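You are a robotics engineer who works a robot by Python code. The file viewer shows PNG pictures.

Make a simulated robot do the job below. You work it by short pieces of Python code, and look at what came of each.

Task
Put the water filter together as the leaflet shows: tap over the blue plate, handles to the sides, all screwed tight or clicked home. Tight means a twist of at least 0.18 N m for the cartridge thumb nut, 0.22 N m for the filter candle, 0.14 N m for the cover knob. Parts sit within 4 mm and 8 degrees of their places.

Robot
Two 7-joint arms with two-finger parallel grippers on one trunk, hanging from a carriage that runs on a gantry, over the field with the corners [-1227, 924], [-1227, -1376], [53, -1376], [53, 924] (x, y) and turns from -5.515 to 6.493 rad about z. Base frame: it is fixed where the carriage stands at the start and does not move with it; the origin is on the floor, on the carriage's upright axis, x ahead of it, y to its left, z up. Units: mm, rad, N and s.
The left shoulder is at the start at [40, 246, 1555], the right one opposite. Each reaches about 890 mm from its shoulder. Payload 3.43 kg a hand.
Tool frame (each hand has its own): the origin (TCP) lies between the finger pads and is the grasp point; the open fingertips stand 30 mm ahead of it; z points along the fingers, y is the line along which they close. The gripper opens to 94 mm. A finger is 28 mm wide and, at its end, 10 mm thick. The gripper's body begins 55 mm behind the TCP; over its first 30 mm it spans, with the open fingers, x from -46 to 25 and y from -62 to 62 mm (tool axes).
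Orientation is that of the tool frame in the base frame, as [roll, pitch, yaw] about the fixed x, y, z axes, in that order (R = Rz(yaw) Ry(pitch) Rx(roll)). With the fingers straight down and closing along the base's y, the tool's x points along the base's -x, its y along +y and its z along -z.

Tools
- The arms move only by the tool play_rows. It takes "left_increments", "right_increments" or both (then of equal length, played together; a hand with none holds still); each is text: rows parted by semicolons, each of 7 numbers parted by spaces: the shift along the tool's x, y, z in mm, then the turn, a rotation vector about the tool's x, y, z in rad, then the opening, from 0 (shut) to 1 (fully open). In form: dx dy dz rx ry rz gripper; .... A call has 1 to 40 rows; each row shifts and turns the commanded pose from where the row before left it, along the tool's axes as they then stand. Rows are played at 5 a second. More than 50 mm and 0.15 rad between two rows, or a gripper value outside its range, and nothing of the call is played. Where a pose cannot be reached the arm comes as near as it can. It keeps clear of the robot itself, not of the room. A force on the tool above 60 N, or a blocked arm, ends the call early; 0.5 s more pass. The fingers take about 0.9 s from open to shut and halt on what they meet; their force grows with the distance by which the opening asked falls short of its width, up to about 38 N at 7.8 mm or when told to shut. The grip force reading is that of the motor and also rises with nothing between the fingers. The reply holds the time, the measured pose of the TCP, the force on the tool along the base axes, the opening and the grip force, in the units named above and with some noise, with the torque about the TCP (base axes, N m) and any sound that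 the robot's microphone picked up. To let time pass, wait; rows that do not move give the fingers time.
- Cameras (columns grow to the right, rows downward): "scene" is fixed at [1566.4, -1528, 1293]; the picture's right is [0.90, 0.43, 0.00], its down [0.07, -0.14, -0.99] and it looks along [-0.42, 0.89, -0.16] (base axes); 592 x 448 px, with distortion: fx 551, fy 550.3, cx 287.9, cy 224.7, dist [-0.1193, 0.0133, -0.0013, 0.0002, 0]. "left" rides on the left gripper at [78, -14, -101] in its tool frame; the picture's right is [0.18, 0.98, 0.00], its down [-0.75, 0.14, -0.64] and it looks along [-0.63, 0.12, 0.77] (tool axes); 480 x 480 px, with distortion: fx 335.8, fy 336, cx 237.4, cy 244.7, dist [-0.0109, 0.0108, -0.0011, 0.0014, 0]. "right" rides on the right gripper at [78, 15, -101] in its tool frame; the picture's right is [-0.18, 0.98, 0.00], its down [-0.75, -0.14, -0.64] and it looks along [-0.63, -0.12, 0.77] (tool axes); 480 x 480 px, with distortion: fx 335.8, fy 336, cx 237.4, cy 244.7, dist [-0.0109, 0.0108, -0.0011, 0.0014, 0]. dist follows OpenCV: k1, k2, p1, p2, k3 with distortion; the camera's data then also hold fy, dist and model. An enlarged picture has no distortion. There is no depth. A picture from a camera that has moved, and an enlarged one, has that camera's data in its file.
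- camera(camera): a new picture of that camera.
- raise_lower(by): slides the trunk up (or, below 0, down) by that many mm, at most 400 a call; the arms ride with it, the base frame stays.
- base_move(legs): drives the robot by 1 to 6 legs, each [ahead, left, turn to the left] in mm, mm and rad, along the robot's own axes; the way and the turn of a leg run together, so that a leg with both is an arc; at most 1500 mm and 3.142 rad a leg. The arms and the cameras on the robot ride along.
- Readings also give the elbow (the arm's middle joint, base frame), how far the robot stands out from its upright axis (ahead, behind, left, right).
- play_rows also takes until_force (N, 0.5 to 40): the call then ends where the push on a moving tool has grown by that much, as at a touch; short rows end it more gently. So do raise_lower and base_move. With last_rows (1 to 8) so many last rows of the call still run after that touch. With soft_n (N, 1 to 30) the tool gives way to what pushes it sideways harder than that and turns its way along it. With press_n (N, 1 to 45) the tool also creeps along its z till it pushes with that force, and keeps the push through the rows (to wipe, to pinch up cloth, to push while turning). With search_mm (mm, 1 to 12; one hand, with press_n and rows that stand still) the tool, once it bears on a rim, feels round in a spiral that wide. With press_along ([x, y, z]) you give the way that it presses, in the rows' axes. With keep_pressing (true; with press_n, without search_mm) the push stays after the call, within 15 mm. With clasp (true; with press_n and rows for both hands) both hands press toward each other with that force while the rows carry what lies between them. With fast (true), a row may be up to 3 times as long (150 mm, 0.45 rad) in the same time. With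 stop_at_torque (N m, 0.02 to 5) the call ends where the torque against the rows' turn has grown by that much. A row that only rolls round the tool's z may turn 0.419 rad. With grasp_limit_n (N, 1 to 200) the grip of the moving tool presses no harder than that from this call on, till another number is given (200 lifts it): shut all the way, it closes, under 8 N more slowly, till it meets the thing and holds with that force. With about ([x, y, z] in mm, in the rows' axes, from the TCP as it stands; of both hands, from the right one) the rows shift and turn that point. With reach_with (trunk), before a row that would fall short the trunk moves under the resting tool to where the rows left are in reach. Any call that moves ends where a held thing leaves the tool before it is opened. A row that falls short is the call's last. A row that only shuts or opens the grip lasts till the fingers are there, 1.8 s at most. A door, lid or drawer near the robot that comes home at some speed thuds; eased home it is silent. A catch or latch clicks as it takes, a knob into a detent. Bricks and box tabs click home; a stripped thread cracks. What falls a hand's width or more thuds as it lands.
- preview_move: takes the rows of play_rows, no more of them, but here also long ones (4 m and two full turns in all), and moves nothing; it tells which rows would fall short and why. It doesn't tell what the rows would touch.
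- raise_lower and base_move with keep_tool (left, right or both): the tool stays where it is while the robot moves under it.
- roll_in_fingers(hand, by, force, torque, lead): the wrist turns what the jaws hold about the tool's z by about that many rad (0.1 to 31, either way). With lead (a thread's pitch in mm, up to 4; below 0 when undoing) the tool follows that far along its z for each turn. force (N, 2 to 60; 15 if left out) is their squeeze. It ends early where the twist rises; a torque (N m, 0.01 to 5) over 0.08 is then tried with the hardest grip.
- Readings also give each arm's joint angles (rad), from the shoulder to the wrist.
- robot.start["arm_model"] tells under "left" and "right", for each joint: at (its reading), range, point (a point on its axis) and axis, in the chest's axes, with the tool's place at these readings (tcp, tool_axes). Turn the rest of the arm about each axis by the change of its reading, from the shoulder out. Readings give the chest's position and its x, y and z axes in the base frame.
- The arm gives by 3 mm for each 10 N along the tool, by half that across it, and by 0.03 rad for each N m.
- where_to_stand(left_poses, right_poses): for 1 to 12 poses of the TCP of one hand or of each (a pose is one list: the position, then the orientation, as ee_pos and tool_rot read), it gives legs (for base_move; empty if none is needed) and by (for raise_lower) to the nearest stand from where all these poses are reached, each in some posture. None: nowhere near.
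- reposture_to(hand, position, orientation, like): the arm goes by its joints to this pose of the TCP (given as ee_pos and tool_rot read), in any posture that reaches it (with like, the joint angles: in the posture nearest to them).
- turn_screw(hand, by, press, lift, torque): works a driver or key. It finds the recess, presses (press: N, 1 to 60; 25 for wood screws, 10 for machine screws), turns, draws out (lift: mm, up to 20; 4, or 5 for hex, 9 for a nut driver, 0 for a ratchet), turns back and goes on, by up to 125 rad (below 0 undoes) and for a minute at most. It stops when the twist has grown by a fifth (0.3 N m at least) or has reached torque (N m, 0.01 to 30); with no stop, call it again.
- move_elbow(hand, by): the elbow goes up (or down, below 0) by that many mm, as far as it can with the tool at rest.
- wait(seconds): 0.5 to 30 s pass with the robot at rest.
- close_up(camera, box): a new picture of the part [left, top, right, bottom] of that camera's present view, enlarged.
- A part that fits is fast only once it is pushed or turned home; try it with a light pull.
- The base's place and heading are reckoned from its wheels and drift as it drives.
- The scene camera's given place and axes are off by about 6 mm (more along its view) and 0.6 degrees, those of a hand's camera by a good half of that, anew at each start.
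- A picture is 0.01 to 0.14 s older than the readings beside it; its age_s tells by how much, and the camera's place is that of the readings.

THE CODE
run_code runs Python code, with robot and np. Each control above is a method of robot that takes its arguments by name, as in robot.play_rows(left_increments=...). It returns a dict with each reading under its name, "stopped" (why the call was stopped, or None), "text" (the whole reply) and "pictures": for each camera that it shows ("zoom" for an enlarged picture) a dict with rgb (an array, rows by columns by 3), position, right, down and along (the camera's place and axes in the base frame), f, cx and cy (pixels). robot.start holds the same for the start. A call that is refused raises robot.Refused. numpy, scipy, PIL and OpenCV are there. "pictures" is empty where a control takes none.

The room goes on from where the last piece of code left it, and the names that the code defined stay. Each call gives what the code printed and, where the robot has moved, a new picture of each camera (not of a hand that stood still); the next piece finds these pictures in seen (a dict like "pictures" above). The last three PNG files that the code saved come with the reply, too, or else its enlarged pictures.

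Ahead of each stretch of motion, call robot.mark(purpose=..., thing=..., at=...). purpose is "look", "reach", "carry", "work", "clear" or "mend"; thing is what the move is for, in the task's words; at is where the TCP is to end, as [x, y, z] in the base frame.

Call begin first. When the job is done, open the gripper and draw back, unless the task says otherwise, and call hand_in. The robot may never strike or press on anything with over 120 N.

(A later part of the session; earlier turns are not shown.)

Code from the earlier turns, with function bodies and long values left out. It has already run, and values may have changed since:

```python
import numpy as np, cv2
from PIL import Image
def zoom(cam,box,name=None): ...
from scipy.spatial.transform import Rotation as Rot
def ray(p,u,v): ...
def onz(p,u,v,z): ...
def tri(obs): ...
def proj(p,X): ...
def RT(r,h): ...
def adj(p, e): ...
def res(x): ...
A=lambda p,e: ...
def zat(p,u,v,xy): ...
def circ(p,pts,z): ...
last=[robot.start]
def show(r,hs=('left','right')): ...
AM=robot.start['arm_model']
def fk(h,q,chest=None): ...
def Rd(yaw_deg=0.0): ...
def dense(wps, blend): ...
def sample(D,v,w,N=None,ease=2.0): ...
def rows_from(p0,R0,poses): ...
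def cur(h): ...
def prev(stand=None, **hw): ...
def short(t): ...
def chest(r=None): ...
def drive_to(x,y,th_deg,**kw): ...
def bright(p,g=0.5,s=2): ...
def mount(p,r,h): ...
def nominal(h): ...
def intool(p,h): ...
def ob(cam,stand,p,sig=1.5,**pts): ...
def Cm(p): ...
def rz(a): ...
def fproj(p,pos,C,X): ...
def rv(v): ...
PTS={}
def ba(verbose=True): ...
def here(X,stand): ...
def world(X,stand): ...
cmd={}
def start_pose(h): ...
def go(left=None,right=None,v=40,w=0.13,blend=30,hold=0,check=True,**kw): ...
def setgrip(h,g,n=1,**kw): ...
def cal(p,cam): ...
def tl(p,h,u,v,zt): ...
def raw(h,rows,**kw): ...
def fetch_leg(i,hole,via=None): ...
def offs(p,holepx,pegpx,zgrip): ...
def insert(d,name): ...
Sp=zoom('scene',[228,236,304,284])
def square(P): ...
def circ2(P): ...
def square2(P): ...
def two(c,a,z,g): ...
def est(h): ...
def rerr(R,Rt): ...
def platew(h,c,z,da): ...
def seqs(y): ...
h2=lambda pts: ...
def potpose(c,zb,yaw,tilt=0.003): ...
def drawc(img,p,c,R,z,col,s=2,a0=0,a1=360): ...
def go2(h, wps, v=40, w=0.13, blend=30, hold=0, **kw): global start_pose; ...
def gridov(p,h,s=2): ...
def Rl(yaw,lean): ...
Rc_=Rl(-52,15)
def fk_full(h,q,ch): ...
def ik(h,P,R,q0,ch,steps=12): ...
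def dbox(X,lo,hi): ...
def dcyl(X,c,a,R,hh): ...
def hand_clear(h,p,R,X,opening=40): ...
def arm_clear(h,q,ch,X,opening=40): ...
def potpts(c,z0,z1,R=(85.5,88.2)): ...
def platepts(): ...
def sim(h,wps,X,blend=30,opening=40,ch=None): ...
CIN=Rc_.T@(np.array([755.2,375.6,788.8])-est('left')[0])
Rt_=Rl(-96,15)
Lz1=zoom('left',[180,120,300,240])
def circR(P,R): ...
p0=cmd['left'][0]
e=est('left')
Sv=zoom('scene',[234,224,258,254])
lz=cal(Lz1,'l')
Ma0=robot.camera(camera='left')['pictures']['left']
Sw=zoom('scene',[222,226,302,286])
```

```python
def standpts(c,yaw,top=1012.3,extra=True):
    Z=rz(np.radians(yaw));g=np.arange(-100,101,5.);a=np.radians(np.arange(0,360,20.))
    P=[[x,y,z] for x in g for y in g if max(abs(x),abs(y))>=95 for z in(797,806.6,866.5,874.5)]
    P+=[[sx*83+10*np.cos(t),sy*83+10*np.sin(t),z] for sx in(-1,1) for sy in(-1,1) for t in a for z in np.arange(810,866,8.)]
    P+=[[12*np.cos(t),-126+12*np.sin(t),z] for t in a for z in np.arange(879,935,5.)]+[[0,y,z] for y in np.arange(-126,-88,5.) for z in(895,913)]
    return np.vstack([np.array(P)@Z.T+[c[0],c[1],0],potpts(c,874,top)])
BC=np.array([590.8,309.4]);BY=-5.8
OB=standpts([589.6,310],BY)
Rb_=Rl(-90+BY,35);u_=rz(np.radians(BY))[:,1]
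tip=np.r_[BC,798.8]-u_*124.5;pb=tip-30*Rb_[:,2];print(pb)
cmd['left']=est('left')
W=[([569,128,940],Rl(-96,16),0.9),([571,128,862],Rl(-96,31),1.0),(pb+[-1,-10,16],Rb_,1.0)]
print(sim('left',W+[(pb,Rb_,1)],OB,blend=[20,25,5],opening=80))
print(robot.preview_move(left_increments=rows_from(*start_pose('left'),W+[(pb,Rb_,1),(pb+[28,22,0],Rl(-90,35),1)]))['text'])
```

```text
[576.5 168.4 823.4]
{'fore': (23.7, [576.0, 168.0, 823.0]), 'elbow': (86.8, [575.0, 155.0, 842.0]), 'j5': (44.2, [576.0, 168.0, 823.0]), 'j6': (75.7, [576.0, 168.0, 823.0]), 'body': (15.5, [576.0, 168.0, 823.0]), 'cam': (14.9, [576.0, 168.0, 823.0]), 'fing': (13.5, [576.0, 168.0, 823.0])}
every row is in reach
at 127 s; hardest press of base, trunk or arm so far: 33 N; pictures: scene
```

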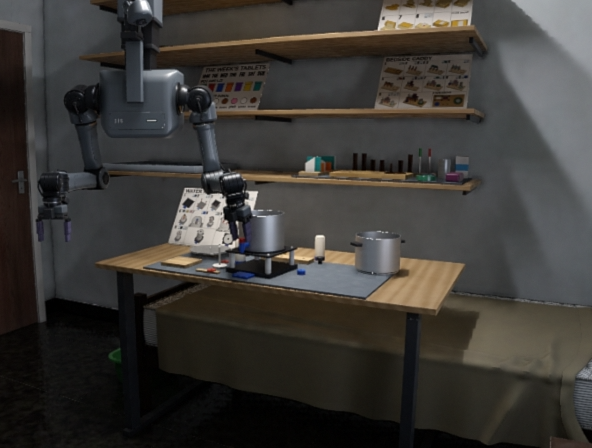

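```python
def swivels(h,P,R,ch,X,opening=40,q0=None,n=14,step=0.12):
    q0=last[0][h+'_joint angles'] if q0 is None else q0
    q,_=ik(h,P,R,q0,ch);out=[]
    rng=np.array(AM[h]['range'])
    for sg in(-1,1):
        qq=q.copy();prevn=None
        for i in range(n):
            p,Rq,pts,axs=fk_full(h,qq,ch);J=np.vstack([np.cross(axs,p-pts).T/300,axs.T]);nn=np.linalg.svd(J)[2][-1]
            if prevn is None: nn=nn*np.sign(nn[2])*sg
            else: nn=nn*np.sign(nn@prevn)
            prevn=nn
            if not(sg==1 and i==0):
                c=arm_clear(h,qq,ch,X,opening);ok=bool(((qq>rng[:,0])&(qq<rng[:,1])).all())
                out.append((sg*i,np.round(pts[3]).tolist(),np.round(qq,2).tolist(),{k:c[k] for k in('fore','elbow','j5','j6')},ok))
            qq,_=ik(h,P,R,qq+nn*step*2,ch,steps=1)
    for o in sorted(out):
        if o[-1]: print(*o[:-1])
swivels('left',pb,Rb_,chest(),OB,80,n=7)
```

```text
-6 [405.0, 309.0, 1134.0] [0.18, 0.29, -0.35, 0.99, 0.98, -1.73, -1.37] {'fore': 55.5, 'elbow': 85.2, 'j5': 63.0, 'j6': 63.8}
-5 [406.0, 321.0, 1133.0] [0.14, 0.3, -0.31, 1.05, 0.81, -1.74, -1.22] {'fore': 48.8, 'elbow': 84.3, 'j5': 57.0, 'j6': 64.6}
-4 [405.0, 331.0, 1132.0] [0.11, 0.31, -0.27, 1.09, 0.64, -1.74, -1.07] {'fore': 43.0, 'elbow': 84.5, 'j5': 52.1, 'j6': 66.0}
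-3 [404.0, 338.0, 1131.0] [0.09, 0.31, -0.23, 1.13, 0.46, -1.74, -0.92] {'fore': 37.7, 'elbow': 85.3, 'j5': 48.4, 'j6': 67.8}
-2 [403.0, 343.0, 1131.0] [0.08, 0.31, -0.17, 1.15, 0.28, -1.74, -0.78] {'fore': 32.7, 'elbow': 86.1, 'j5': 46.2, 'j6': 70.3}
-1 [402.0, 346.0, 1130.0] [0.07, 0.31, -0.12, 1.16, 0.09, -1.74, -0.63] {'fore': 28.0, 'elbow': 86.7, 'j5': 45.0, 'j6': 73.1}
0 [402.0, 346.0, 1130.0] [0.07, 0.3, -0.08, 1.16, -0.09, -1.74, -0.49] {'fore': 23.8, 'elbow': 86.8, 'j5': 44.2, 'j6': 75.6}
1 [402.0, 343.0, 1131.0] [0.07, 0.3, -0.03, 1.15, -0.28, -1.74, -0.34] {'fore': 20.1, 'elbow': 86.2, 'j5': 39.7, 'j6': 77.7}
2 [404.0, 339.0, 1131.0] [0.09, 0.29, 0.01, 1.13, -0.46, -1.74, -0.2] {'fore': 17.2, 'elbow': 85.1, 'j5': 36.3, 'j6': 79.1}
3 [408.0, 332.0, 1133.0] [0.11, 0.29, 0.05, 1.09, -0.64, -1.74, -0.05] {'fore': 15.3, 'elbow': 83.6, 'j5': 34.7, 'j6': 79.9}
4 [413.0, 324.0, 1135.0] [0.14, 0.29, 0.07, 1.05, -0.82, -1.74, 0.1] {'fore': 14.6, 'elbow': 82.0, 'j5': 35.2, 'j6': 79.6}
5 [420.0, 315.0, 1139.0] [0.18, 0.3, 0.08, 0.99, -0.99, -1.73, 0.25] {'fore': 15.4, 'elbow': 80.8, 'j5': 37.7, 'j6': 78.4}
6 [430.0, 304.0, 1145.0] [0.23, 0.31, 0.07, 0.91, -1.14, -1.71, 0.4] {'fore': 18.2, 'elbow': 80.7, 'j5': 42.5, 'j6': 76.4}
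at 127 s; hardest press of base, trunk or arm so far: 33 N; pictures: none, as the robot has not moved
```

```python
print('earlier pose');swivels('left',np.array([758.2,371.3,830]),Rc_,chest(),potpts([606.6,331.2],874,1012.3),24,q0=[0.105,0.585,0.757,0.639,-0.665,-1.293,-0.07],n=6)
print('higher trunk');swivels('left',pb,Rb_,chest()+[0,0,65,0],OB,80,n=6)
```

```text
earlier pose
-5 [553.0, 382.0, 1239.0] [0.25, 0.82, 0.13, 0.34, -1.07, -0.81, 0.49] {'fore': 65.3, 'elbow': 156.9, 'j5': 68.2, 'j6': 41.2}
-4 [544.0, 391.0, 1229.0] [0.2, 0.79, 0.3, 0.41, -1.04, -0.93, 0.42] {'fore': 58.2, 'elbow': 146.9, 'j5': 59.4, 'j6': 40.1}
-3 [532.0, 397.0, 1218.0] [0.15, 0.74, 0.46, 0.48, -0.99, -1.05, 0.33] {'fore': 49.3, 'elbow': 135.9, 'j5': 49.2, 'j6': 38.2}
-2 [519.0, 400.0, 1205.0] [0.12, 0.69, 0.59, 0.55, -0.92, -1.16, 0.23] {'fore': 39.1, 'elbow': 124.5, 'j5': 37.6, 'j6': 35.5}
-1 [505.0, 400.0, 1193.0] [0.1, 0.63, 0.7, 0.62, -0.82, -1.25, 0.1] {'fore': 28.1, 'elbow': 113.9, 'j5': 24.9, 'j6': 32.9}
0 [491.0, 397.0, 1181.0] [0.09, 0.57, 0.78, 0.69, -0.7, -1.33, -0.04] {'fore': 17.2, 'elbow': 105.0, 'j5': 11.8, 'j6': 31.5}
1 [478.0, 392.0, 1172.0] [0.08, 0.52, 0.83, 0.76, -0.56, -1.38, -0.2] {'fore': 7.4, 'elbow': 98.4, 'j5': 0.0, 'j6': 32.0}
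2 [469.0, 387.0, 1165.0] [0.09, 0.48, 0.86, 0.8, -0.4, -1.41, -0.36] {'fore': 0.0, 'elbow': 93.9, 'j5': 0.0, 'j6': 34.7}
3 [462.0, 380.0, 1160.0] [0.1, 0.45, 0.87, 0.83, -0.23, -1.43, -0.52] {'fore': 0.0, 'elbow': 91.0, 'j5': 0.0, 'j6': 39.6}
4 [458.0, 373.0, 1157.0] [0.11, 0.43, 0.87, 0.85, -0.06, -1.44, -0.68] {'fore': 0.0, 'elbow': 88.9, 'j5': 0.0, 'j6': 46.1}
5 [457.0, 365.0, 1156.0] [0.13, 0.41, 0.86, 0.84, 0.12, -1.44, -0.85] {'fore': 0.0, 'elbow': 87.5, 'j5': 0.0, 'j6': 51.0}
higher trunk
-5 [386.0, 248.0, 1206.0] [0.31, 0.13, -0.1, 0.58, 0.77, -1.36, -1.26] {'fore': 97.7, 'elbow': 160.5, 'j5': 80.7, 'j6': 64.4}
-4 [390.0, 266.0, 1202.0] [0.27, 0.17, -0.15, 0.66, 0.63, -1.42, -1.12] {'fore': 86.3, 'elbow': 153.0, 'j5': 72.5, 'j6': 65.5}
-3 [394.0, 280.0, 1200.0] [0.24, 0.2, -0.17, 0.72, 0.47, -1.47, -0.96] {'fore': 75.6, 'elbow': 147.7, 'j5': 66.1, 'j6': 67.3}
-2 [399.0, 290.0, 1200.0] [0.22, 0.23, -0.17, 0.77, 0.3, -1.49, -0.8] {'fore': 66.3, 'elbow': 144.3, 'j5': 61.9, 'j6': 69.8}
-1 [404.0, 297.0, 1201.0] [0.21, 0.25, -0.17, 0.79, 0.13, -1.5, -0.64] {'fore': 58.7, 'elbow': 142.1, 'j5': 58.8, 'j6': 72.9}
0 [410.0, 300.0, 1202.0] [0.21, 0.27, -0.16, 0.79, -0.05, -1.5, -0.48] {'fore': 52.8, 'elbow': 140.9, 'j5': 51.1, 'j6': 75.7}
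1 [417.0, 299.0, 1205.0] [0.22, 0.29, -0.16, 0.78, -0.22, -1.5, -0.32] {'fore': 49.0, 'elbow': 140.5, 'j5': 45.8, 'j6': 77.9}
2 [426.0, 295.0, 1209.0] [0.24, 0.31, -0.18, 0.74, -0.4, -1.48, -0.17] {'fore': 47.5, 'elbow': 141.4, 'j5': 43.6, 'j6': 79.4}
3 [435.0, 288.0, 1215.0] [0.28, 0.33, -0.21, 0.69, -0.56, -1.45, -0.01] {'fore': 48.8, 'elbow': 143.9, 'j5': 45.0, 'j6': 79.9}
4 [445.0, 277.0, 1222.0] [0.33, 0.35, -0.26, 0.62, -0.7, -1.39, 0.14] {'fore': 53.2, 'elbow': 148.6, 'j5': 50.0, 'j6': 79.4}
5 [454.0, 263.0, 1231.0] [0.39, 0.36, -0.35, 0.54, -0.82, -1.32, 0.27] {'fore': 60.7, 'elbow': 155.9, 'j5': 58.1, 'j6': 78.2}
at 127 s; hardest press of base, trunk or arm so far: 33 N; pictures: none, as the robot has not moved
```

```python
robot.mark(purpose='mend',thing='base',at=list(pb))
r=robot.raise_lower(by=65,keep_tool='left');show(r,('left',));print(r['chest position'])
cmd['left']=est('left')
r=go(left=W,blend=[20,25,5],v=30)
e=est('left');print(e[0]-W[-1][0],rerr(e[1],Rb_),arm_clear('left',r['left_joint angles'],chest(),OB,94))
Mb0=robot.camera(camera='left')['pictures']['left'];Image.fromarray(bright(Mb0,.5,2)).save('a.png')
Sx=zoom('scene',[200,190,310,290]);Image.fromarray(bright(Sx,.55,1)).save('c.png')
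```

```text
t 128.7 stopped: None
left pos [574.8, 179.4, 954.5] rot [-3.139, -0.264, 1.468] F [0.0, 0.3, 0.0] T [-0.03, -0.01, 0.01] open 46.9 grip 0.0
   q [-0.164, 0.136, 0.309, 1.66, -0.133, -1.719, -0.728] elbow [327.4, 394.7, 1181.1]
  | hardest press of base, trunk or arm so far: 33 N
[49.6, 276.2, 1515.1]
rows 8
t 130.6 stopped: None
left pos [574.7, 157.5, 841.0] rot [3.141, -0.609, 1.474] F [0.2, -0.8, 0.3] T [0.02, 0.0, -0.02] open 92.1 grip 0.1
   q [0.188, 0.276, -0.152, 0.883, -0.051, -1.574, -0.483] elbow [407.8, 306.0, 1198.7]
  | left joints allow a turn about the tool's z of: [3.665, -4.712]
  | hardest press of base, trunk or arm so far: 33 N
[-0.7 -0.8  0.9] [-0.0015, -0.0014, 0.0037] {'fore': 61.8, 'elbow': 139.4, 'j5': 60.0, 'j6': 93.0, 'body': 26.4, 'cam': 31.8, 'fing': 29.9}
at 131 s; hardest press of base, trunk or arm so far: 33 N; pictures: scene, right, left, a.png, c.png
```

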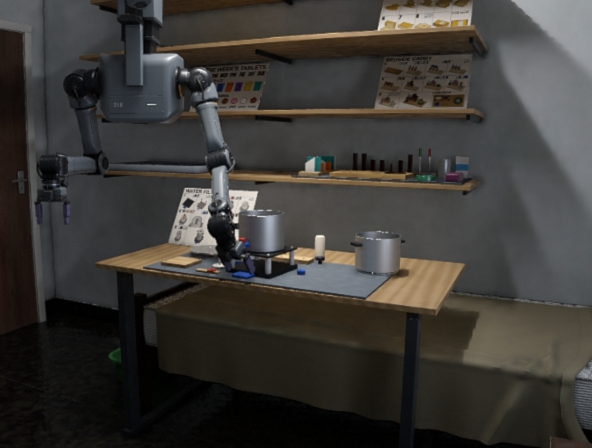

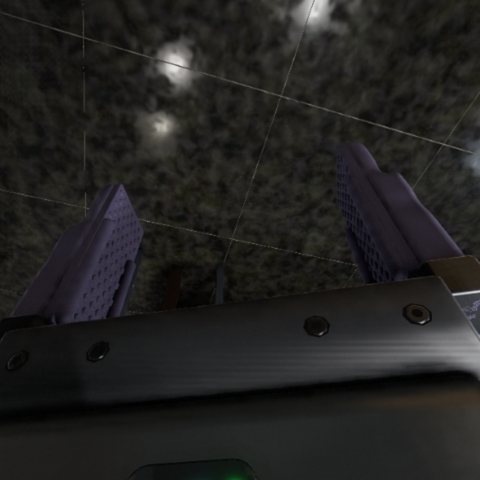

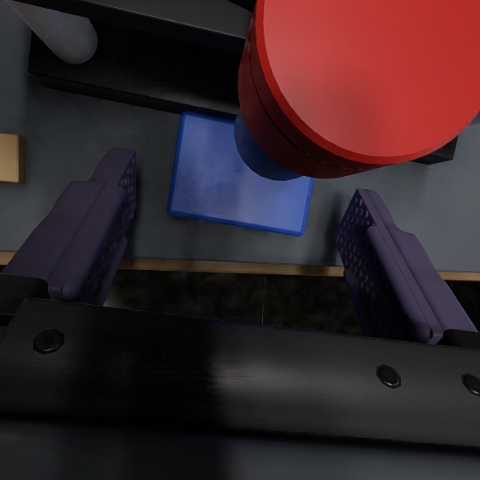

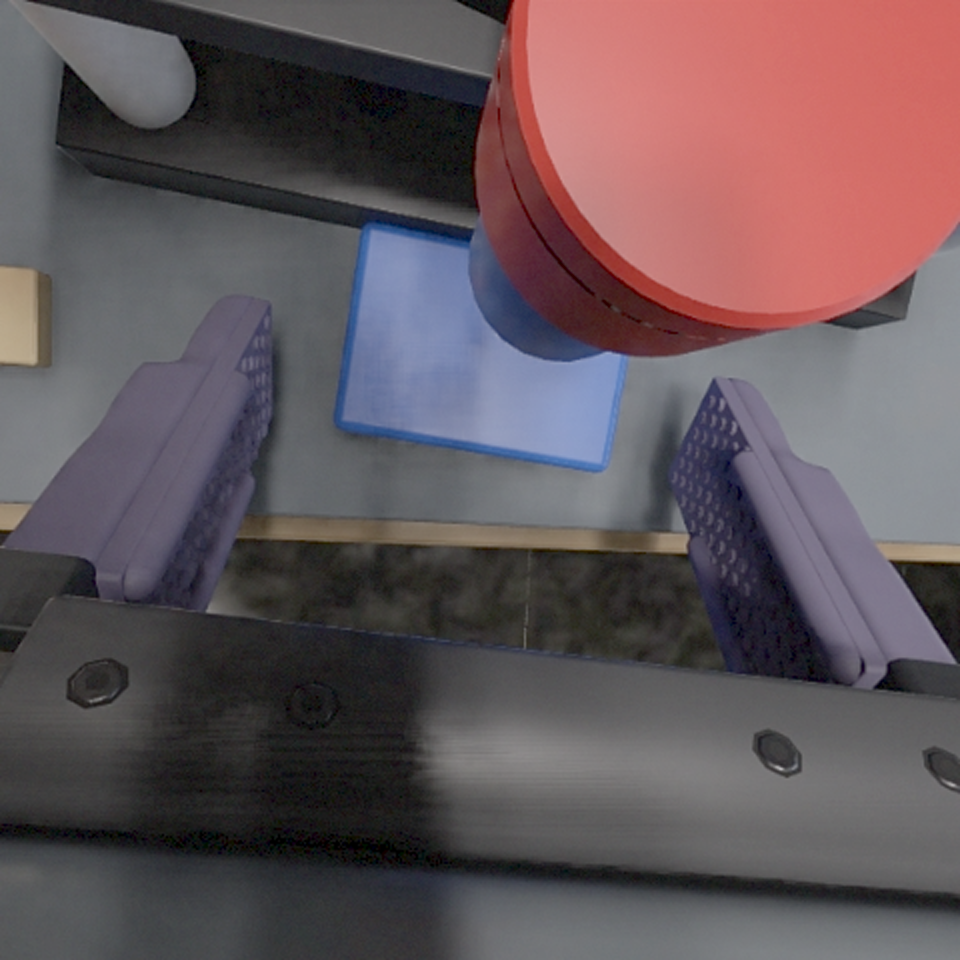

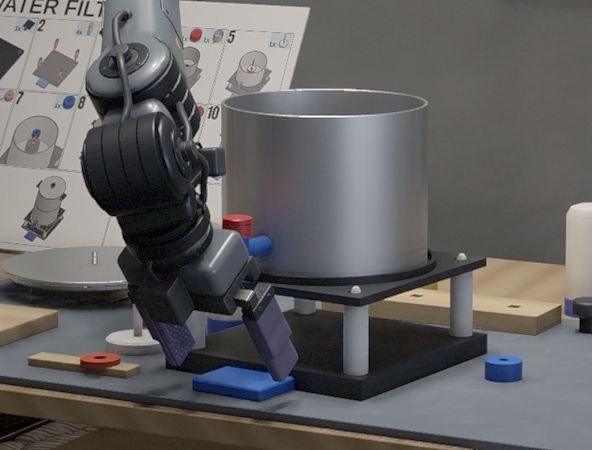

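```python
mb=cal(Mb0,'l');A_,B_=[onz(mb,u,v,798) for u,v in h2([(333,429),(606,475)])];print(A_,B_,np.degrees(np.arctan2(*(B_-A_)[1::-1])))
print('cFL',onz(mb,*h2([(57,146)])[0],806.6),'stick',onz(mb,*h2([(38,268)])[0],796.2),PTS['stick'])
pb=np.r_[BC,798.6]-u_*128-30*Rb_[:,2]+[0.3,0.3,-0.7]
r=go2('left',[(pb,Rb_,0.9)],v=6,until_force=4)
r=setgrip('left',0)
e=est('left');EB=e;print(e[0]-pb,rerr(e[1],Rb_),arm_clear('left',r['left_joint angles'],chest(),OB,70))
Mc0=robot.camera(camera='left')['pictures']['left']
Sx=zoom('scene',[222,226,302,286]);Image.fromarray(bright(Sx,.55,2)).save('c.png')
```

```text
[541.3 165.6 798. ] [609.8 157.7 798. ] -6.596567555059678
cFL [482.3 222.3 806.6] stick [473.1 198.7 796.2] [474.  197.3 796.2]
rows 6
t 132.2 stopped: None
left pos [575.7, 164.8, 823.3] rot [3.141, -0.609, 1.474] F [0.1, 0.7, -0.1] T [0.03, 0.02, -0.02] open 82.3 grip 0.1
   q [0.213, 0.271, -0.164, 0.791, -0.047, -1.506, -0.482] elbow [412.9, 299.5, 1201.6]
  | left joints allow a turn about the tool's z of: [3.491, -4.538]
  | hardest press of base, trunk or arm so far: 33 N
t 133.5 stopped: None
left pos [576.2, 164.5, 823.2] rot [3.139, -0.608, 1.466] F [1.9, -0.6, -0.1] T [0.22, 0.08, 0.04] open 69.6 grip 37.7
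   q [0.213, 0.272, -0.166, 0.791, -0.051, -1.504, -0.483] elbow [412.9, 299.5, 1201.6]
  | left joints allow a turn about the tool's z of: [3.491, -4.538]
  | hardest press of base, trunk or arm so far: 33 N
[-1.1 -0.7  1.1] [-0.0039, -0.0012, -0.0043] {'fore': 54.9, 'elbow': 140.3, 'j5': 53.9, 'j6': 78.2, 'body': 18.8, 'cam': 14.3, 'fing': 17.0}
at 134 s; hardest press of base, trunk or arm so far: 33 N; pictures: scene, left, c.png
```

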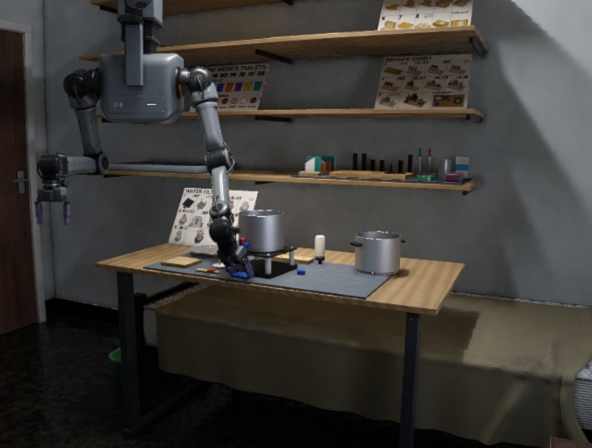

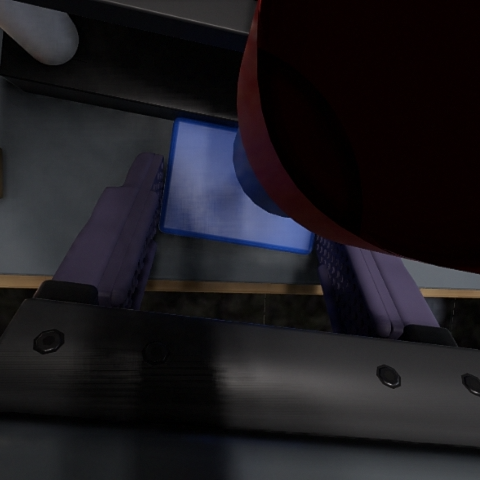

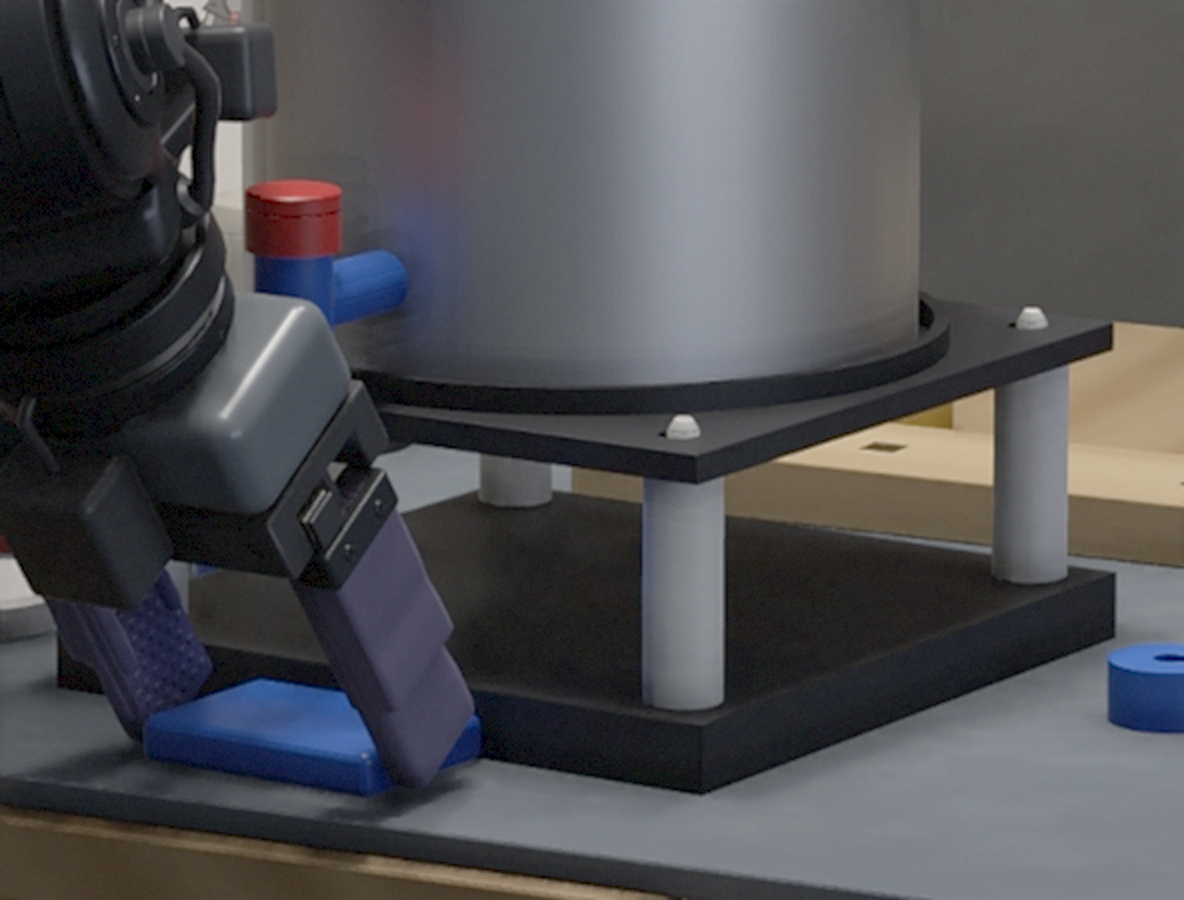

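```python
BC=np.array([592.4,310.6,0]);BT=np.array([603.9,332.1,0]);Z=rz(np.radians(5.85))
p0,R0_=cmd['left'];pt=Z@(EB[0]-BC)+BT;Rt2=Z@EB[1]
cmdT=(Z@(p0-BC)+BT,Z@R0_);print(pt)
robot.mark(purpose='mend',thing='base',at=list(pt))
r=go2('left',[(cmdT[0]+[0.7,1.2,0.5],cmdT[1],0)],v=4,w=0.02,hold=2,until_force=30)
e=est('left');print(e[0]-pt,rerr(e[1],Rt2))
Sx=zoom('scene',[228,236,304,284]);Image.fromarray(np.vstack([bright(Sp,.55,1),bright(Sx,.55,1)])).save('c.png')
Md0=robot.camera(camera='left')['pictures']['left'];Image.fromarray(np.hstack([bright(Mc0,.5,1),bright(Md0,.5,1)])).save('a.png')
```

```text
[601.8 185.1 823.5]
rows 13
t 136.5 stopped: None
left pos [603.5, 183.2, 823.0] rot [-3.133, -0.6, 1.566] F [0.4, -5.7, -0.4] T [-0.15, 0.56, 0.29] open 69.6 grip 37.4
   q [0.248, 0.293, -0.063, 0.707, -0.058, -1.48, -0.492] elbow [422.8, 292.6, 1207.5]
  | left joints allow a turn about the tool's z of: [3.316, -4.363]
  | hardest press of base, trunk or arm so far: 33 N
[ 1.4 -2.1 -0.3] [-0.0056, 0.0087, 0.0042]
at 137 s; hardest press of base, trunk or arm so far: 33 N; pictures: scene, left, c.png, a.png
```

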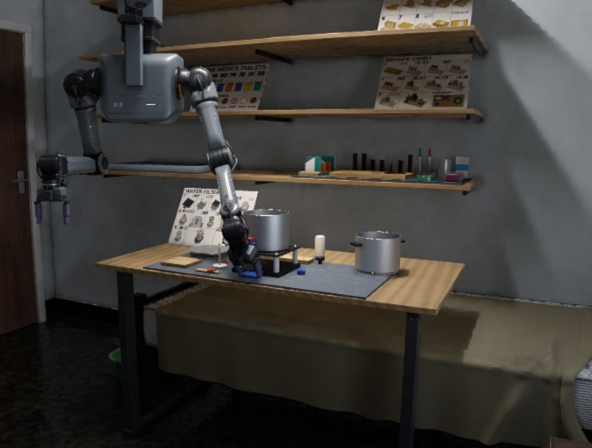

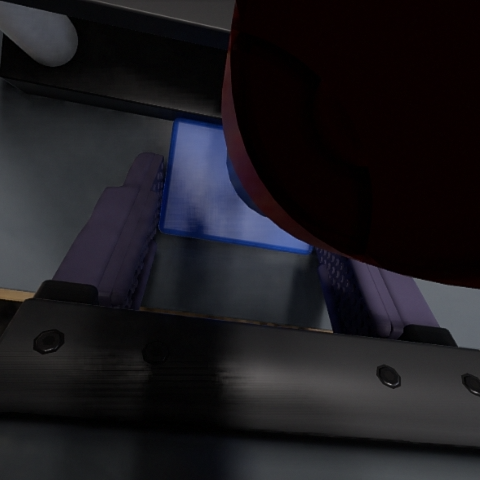

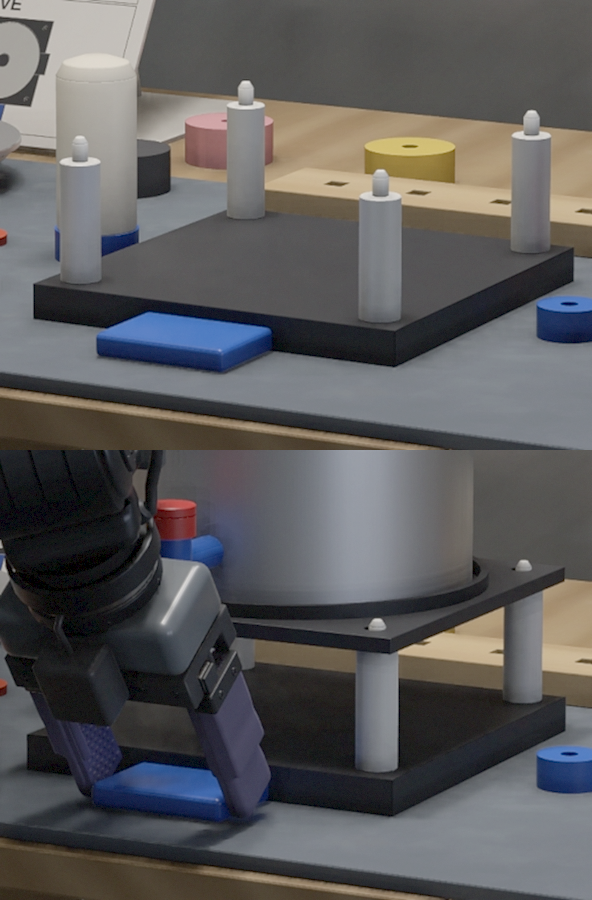

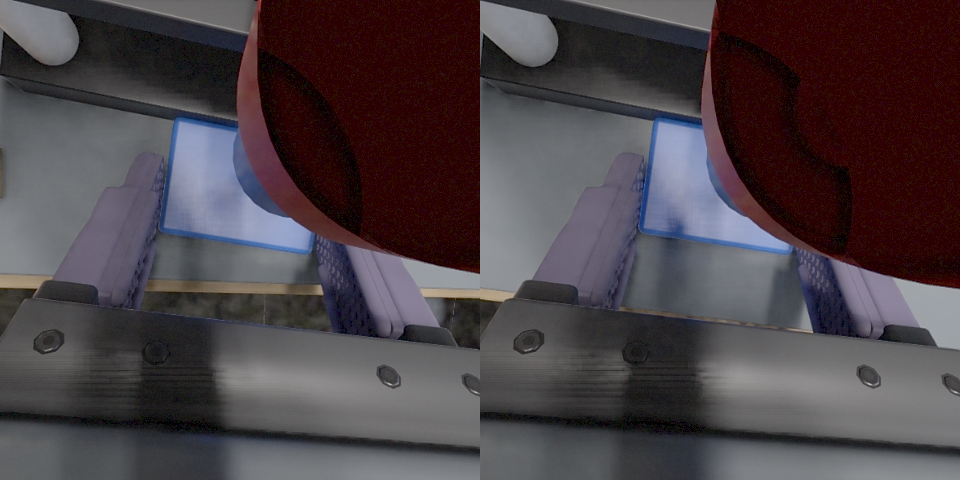

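```python
p0,R0_=cmd['left']
r=go2('left',[(p0+[0.6,3.2,0],R0_,0)],v=2,hold=1)
r=go2('left',[(p0+[0.6,1.8,0],R0_,1.0)],v=2,hold=2)
robot.mark(purpose='clear',thing='base',at=[590,120,900])
p0=cmd['left'][0]
r=go2('left',[(p0+[0,-30,42],R0_,1.0),([575,125,915],Rl(-90,22),0.8)],v=30,blend=20)
Sx=zoom('scene',[228,236,304,284]);Image.fromarray(bright(Sx,.55,2)).save('c.png')
Me0=robot.camera(camera='left')['pictures']['left'];Image.fromarray(bright(Me0,.5,2)).save('a.png')
```

```text
rows 5
t 137.6 stopped: None
left pos [603.4, 185.8, 823.6] rot [-3.135, -0.6, 1.566] F [1.8, -7.3, -0.2] T [-0.3, 1.24, 0.67] open 69.6 grip 37.5
   q [0.241, 0.295, -0.061, 0.71, -0.058, -1.478, -0.492] elbow [423.7, 294.0, 1210.0]
  | left joints allow a turn about the tool's z of: [3.316, -4.363]
  | hardest press of base, trunk or arm so far: 33 N
rows 8
t 140.0 stopped: None
left pos [603.7, 188.5, 824.3] rot [-3.139, -0.611, 1.567] F [0.3, -0.1, 0.3] T [0.01, -0.03, 0.03] open 93.7 grip 0.1
   q [0.241, 0.297, -0.07, 0.71, -0.056, -1.484, -0.49] elbow [423.7, 294.0, 1210.0]
  | left joints allow a turn about the tool's z of: [3.316, -4.363]
  | hardest press of base, trunk or arm so far: 33 N
rows 6
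t 142.0 stopped: None
left pos [575.6, 122.7, 916.3] rot [-3.138, -0.384, 1.572] F [0.7, 0.7, 0.0] T [0.01, 0.04, -0.02] open 80.9 grip 0.1
   q [0.051, 0.208, 0.105, 1.318, -0.084, -1.712, -0.52] elbow [374.3, 337.9, 1186.2]
  | left joints allow a turn about the tool's z of: [3.665, -4.712]
  | hardest press of base, trunk or arm so far: 33 N
at 142 s; hardest press of base, trunk or arm so far: 33 N; pictures: scene, left, c.png, a.png
```

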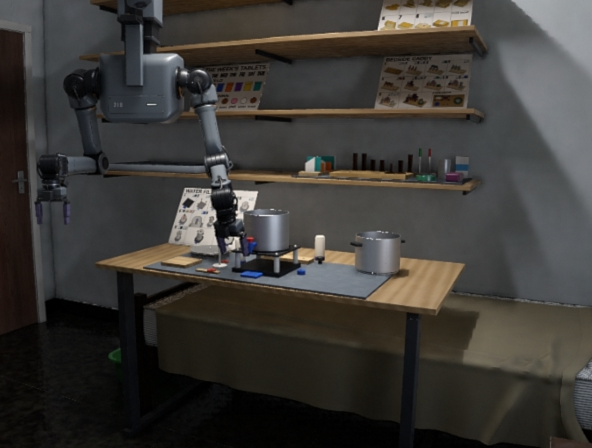

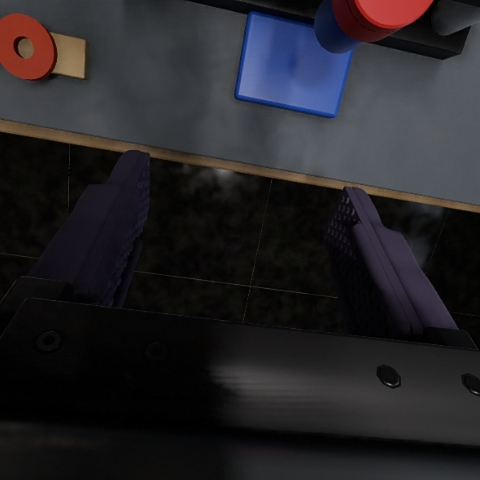

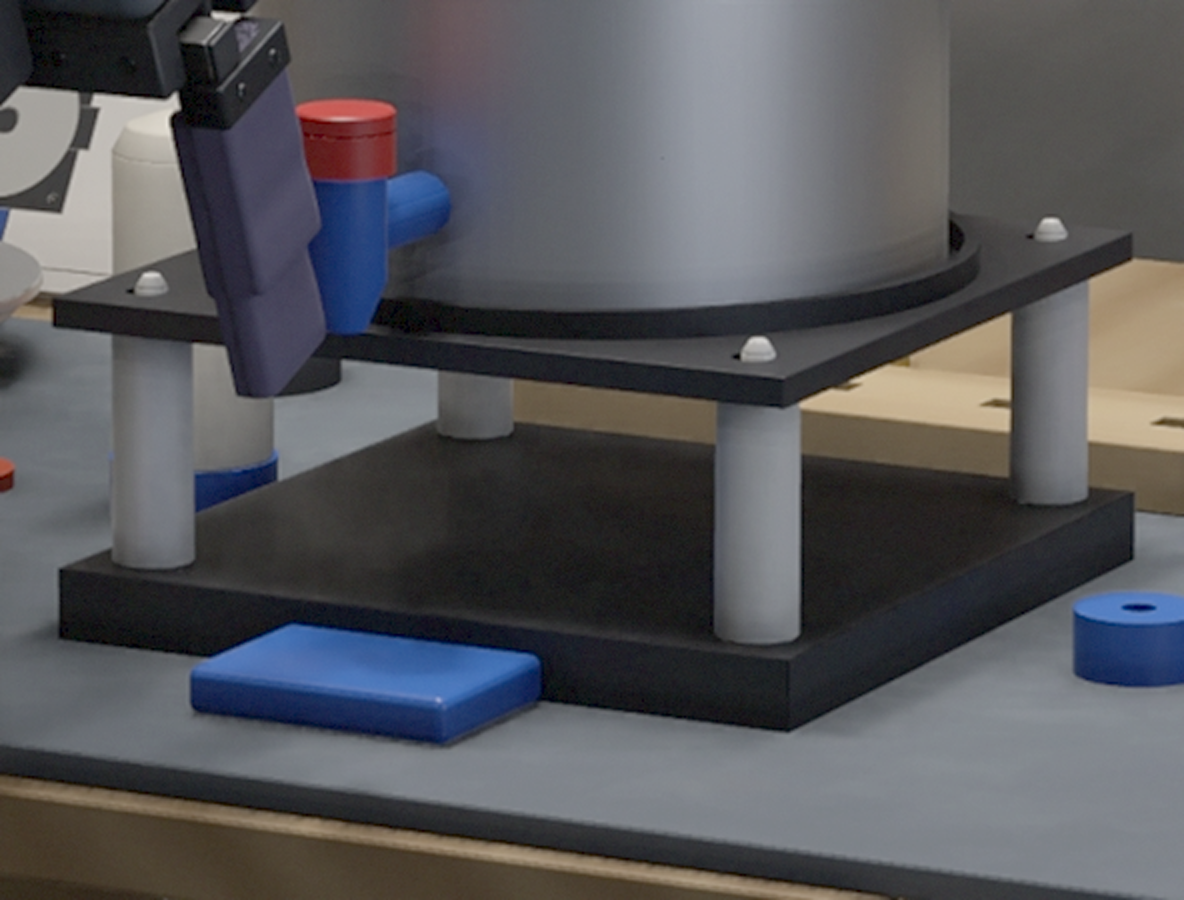

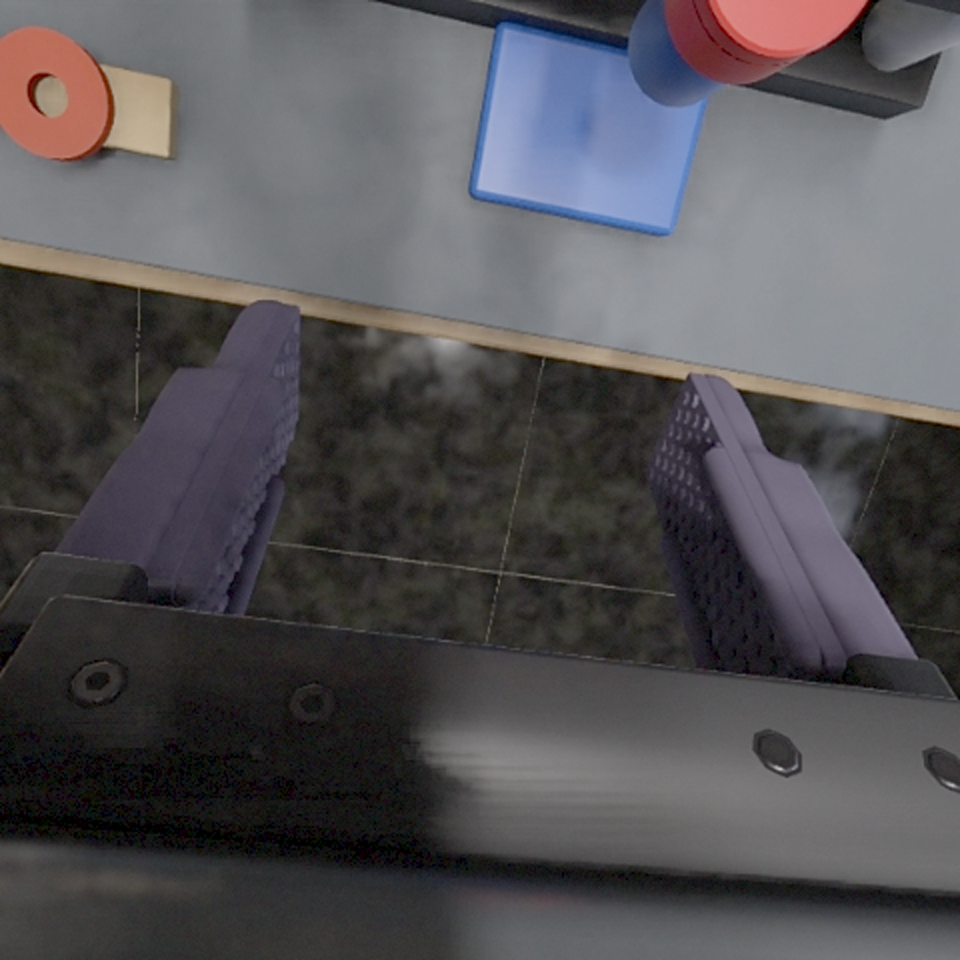

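```python
OB=standpts([602.5,329],-0.3)
ROD=np.array([423.3,272.4]);cmd['left']=est('left')
W=[([470,195,950],Rl(-90,8),0.5),([ROD[0],ROD[1],935],Rd(-90),0.4)]
print(sim('left',W,OB,blend=40))
robot.mark(purpose='reach',thing='cartridge rod',at=[ROD[0],ROD[1],882])
r=go(left=W,blend=40)
e=est('left');print(e[0]-W[-1][0],rerr(e[1],Rd(-90)))
Mf0=robot.camera(camera='left')['pictures']['left'];Mf1=zoom('left',[160,50,330,220]);Image.fromarray(bright(Mf1,.7,2)).save('a.png')
```

```text
{'fore': (104.9, [555.0, 136.0, 922.0]), 'elbow': (155.2, [570.0, 126.0, 917.0]), 'j5': (92.0, [536.0, 150.0, 928.0]), 'j6': (90.3, [423.0, 272.0, 935.0]), 'body': (42.4, [436.0, 252.0, 939.0]), 'cam': (56.6, [516.0, 163.0, 935.0]), 'fing': (34.8, [555.0, 136.0, 922.0])}
rows 8
t 144.9 stopped: None
left pos [423.7, 274.4, 937.7] rot [3.139, -0.005, 1.572] F [-0.1, 0.8, 0.0] T [-0.02, -0.02, -0.01] open 37.5 grip 0.0
   q [-0.639, -0.133, 0.497, 2.011, -0.803, -1.309, -0.148] elbow [181.5, 498.4, 1230.1]
  | left joints allow a turn about the tool's z of: [4.189, -0.175]
  | hardest press of base, trunk or arm so far: 33 N
[0.2 1.3 1.2] [0.0046, -0.0031, 0.0011]
at 145 s; hardest press of base, trunk or arm so far: 33 N; pictures: scene, left, a.png
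```

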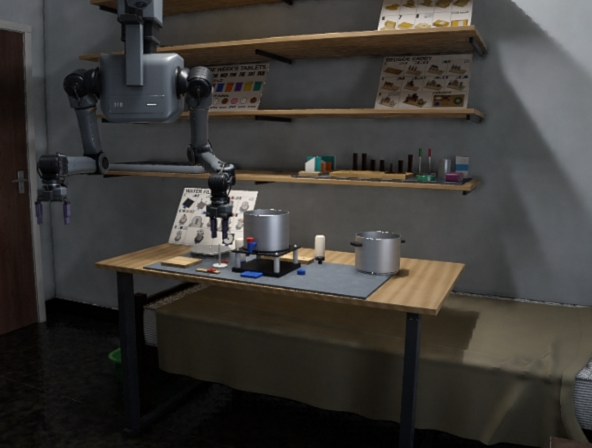

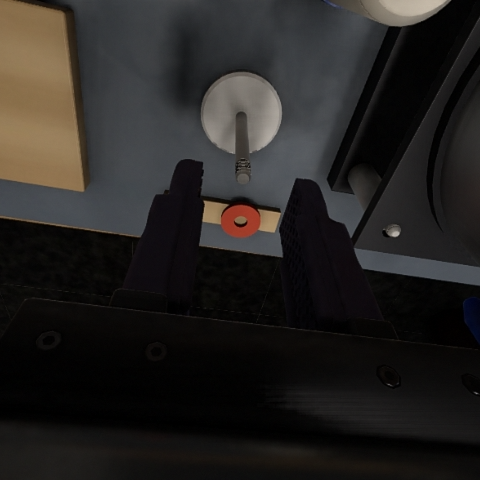

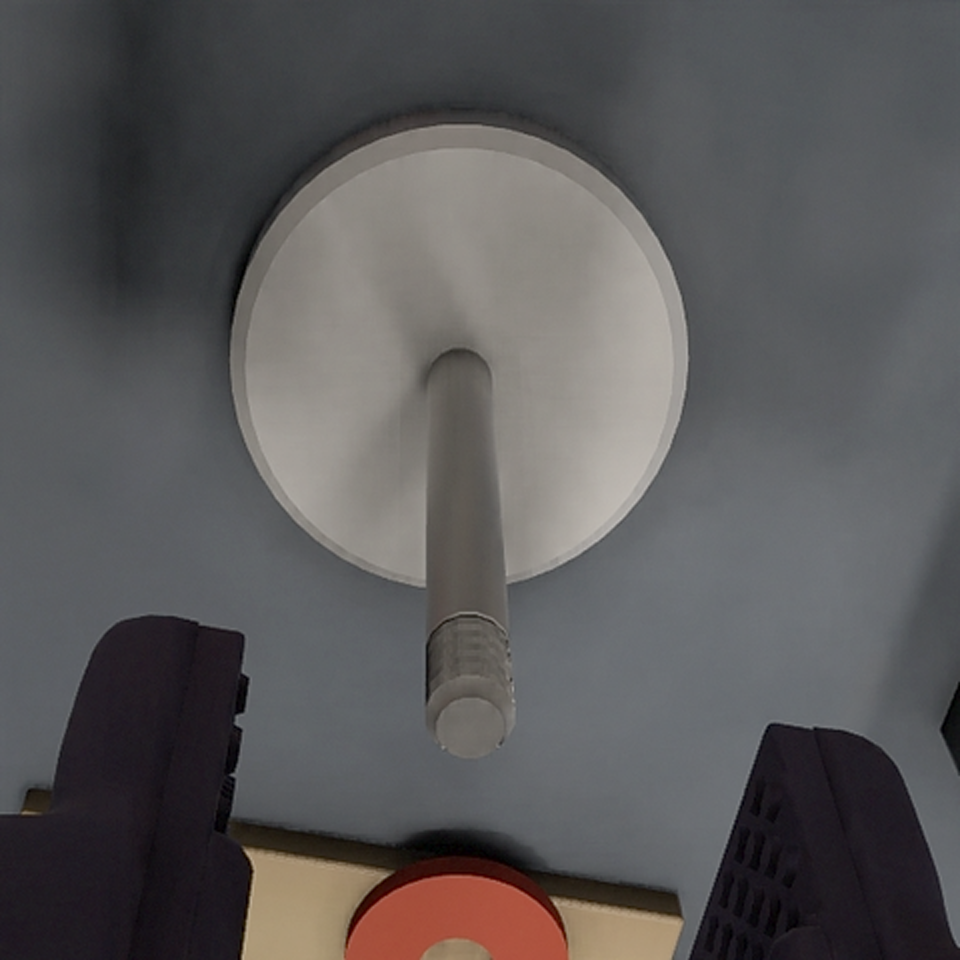

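```python
mf=cal(Mf1,'l');top=onz(mf,*h2([(470,727)])[0],886.7)
dc=circ2([onz(mf,u,v,799.5) for u,v in h2([(230,355),(688,350),(460,124),(400,581),(530,580),(295,190),(625,190),(290,515),(630,510)])]);print(top,dc)
ROD=(top[:2]+dc[0])/2;d=ROD-e[0][:2];print(d)
p0,R0_=cmd['left'];R1_=Rot.from_rotvec([-0.003,0.002,0]).as_matrix()@R0_
r=go2('left',[(p0+[d[0],d[1],-25],R1_,0.35),(p0+[d[0],d[1],-54],R1_,0.3)],v=20,blend=10)
Mg1=zoom('left',[180,90,300,270])
r=setgrip('left',0)
ER_=est('left');print(ER_[0],rerr(ER_[1],Rd(-90)))
Mg2=zoom('left',[180,90,300,270]);Image.fromarray(np.hstack([bright(Mg1,.6,1),bright(Mg2,.6,1)])).save('a.png')
```

```text
[423.3 272.7 886.7] (array([423.2, 272.7]), np.float64(27.795066311340648), np.float64(0.3105349739235237))
[-0.2 -1. ]
rows 5
t 146.7 stopped: None
left pos [423.9, 273.0, 882.0] rot [3.141, 0.003, 1.572] F [0.3, -0.5, 0.3] T [-0.01, -0.02, 0.01] open 32.3 grip 0.1
   q [-0.651, 0.035, 0.321, 1.831, -0.569, -1.152, -0.164] elbow [227.5, 520.0, 1229.1]
  | left joints allow a turn about the tool's z of: [4.189, -0.698]
  | hardest press of base, trunk or arm so far: 33 N
t 147.3 stopped: None
left pos [423.8, 273.1, 881.9] rot [3.141, 0.003, 1.572] F [0.2, 0.0, 0.3] T [0.01, -0.01, -0.02] open 6.5 grip 38.5
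   q [-0.651, 0.037, 0.319, 1.831, -0.569, -1.152, -0.164] elbow [227.5, 520.0, 1229.1]
  | left joints allow a turn about the tool's z of: [4.189, -0.698]
  | hardest press of base, trunk or arm so far: 33 N
[424.  272.7 880.9] [-0.0032, 0.0008, 0.0002]
at 147 s; hardest press of base, trunk or arm so far: 33 N; pictures: scene, left, a.png
```

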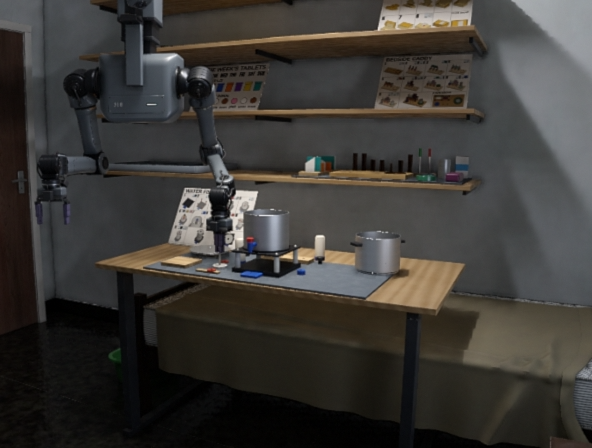

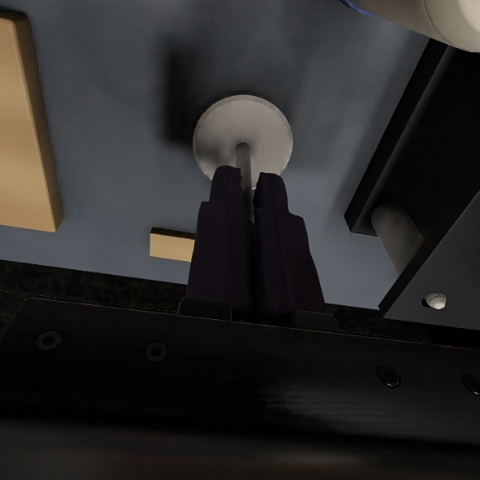

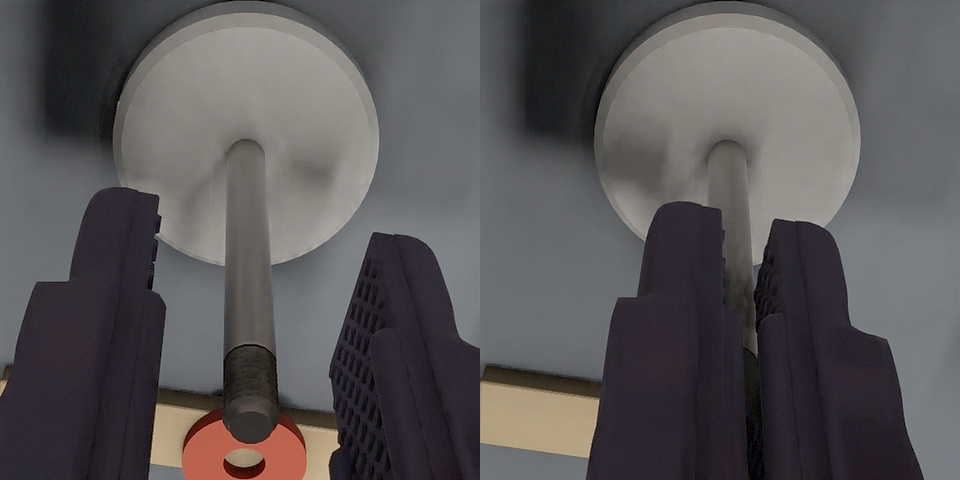

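```python
RIN=ER_[1].T@(np.r_[ROD,788.8]-ER_[0]);RIN[1]=0;RIN[2]=92.5;print(RIN)
PC=np.array([600.5,326.5]);cmd['left']=ER_
W=[([424,272.7,1121],Rd(-90),0),([PC[0],PC[1],1121],Rd(-90),0),([PC[0],PC[1],1030],Rd(-90),0)]
print(sim('left',W,OB,blend=[50,25]))
robot.mark(purpose='carry',thing='cartridge rod',at=[PC[0],PC[1],970])
r=go(left=W,blend=[50,25],hold=1)
e=est('left');print(e[0]-W[-1][0],rerr(e[1],Rd(-90)))
Mh0=robot.camera(camera='left')['pictures']['left'];Image.fromarray(bright(Mh0,.7,2)).save('a.png')
Mh1=zoom('left',[170,30,330,190]);Image.fromarray(bright(Mh1,.8,2)).save('b.png')
```

```text
[ 0.3  0.  92.5]
{'fore': (115.8, [424.0, 273.0, 887.0]), 'elbow': (237.1, [600.0, 326.0, 1103.0]), 'j5': (80.5, [424.0, 273.0, 887.0]), 'j6': (57.0, [424.0, 273.0, 887.0]), 'body': (45.9, [424.0, 273.0, 887.0]), 'cam': (89.4, [424.0, 273.0, 887.0]), 'fing': (43.5, [424.0, 273.0, 887.0])}
rows 16
t 152.9 stopped: None
left pos [600.1, 328.0, 1027.9] rot [-3.141, 0.003, 1.572] F [0.2, 0.1, -0.6] T [-0.04, 0.0, 0.0] open 6.5 grip 38.1
   q [-0.112, 1.723, -0.923, 1.988, -0.539, -0.208, 1.344] elbow [603.5, 479.8, 1537.6]
  | left joints allow a turn about the tool's z of: [4.363, -1.571]
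  | hardest press of base, trunk or arm so far: 33 N
[-1.3  1.  -1.7] [-0.0023, 0.0006, 0.0004]
at 153 s; hardest press of base, trunk or arm so far: 33 N; pictures: scene, left, a.png, b.png
```

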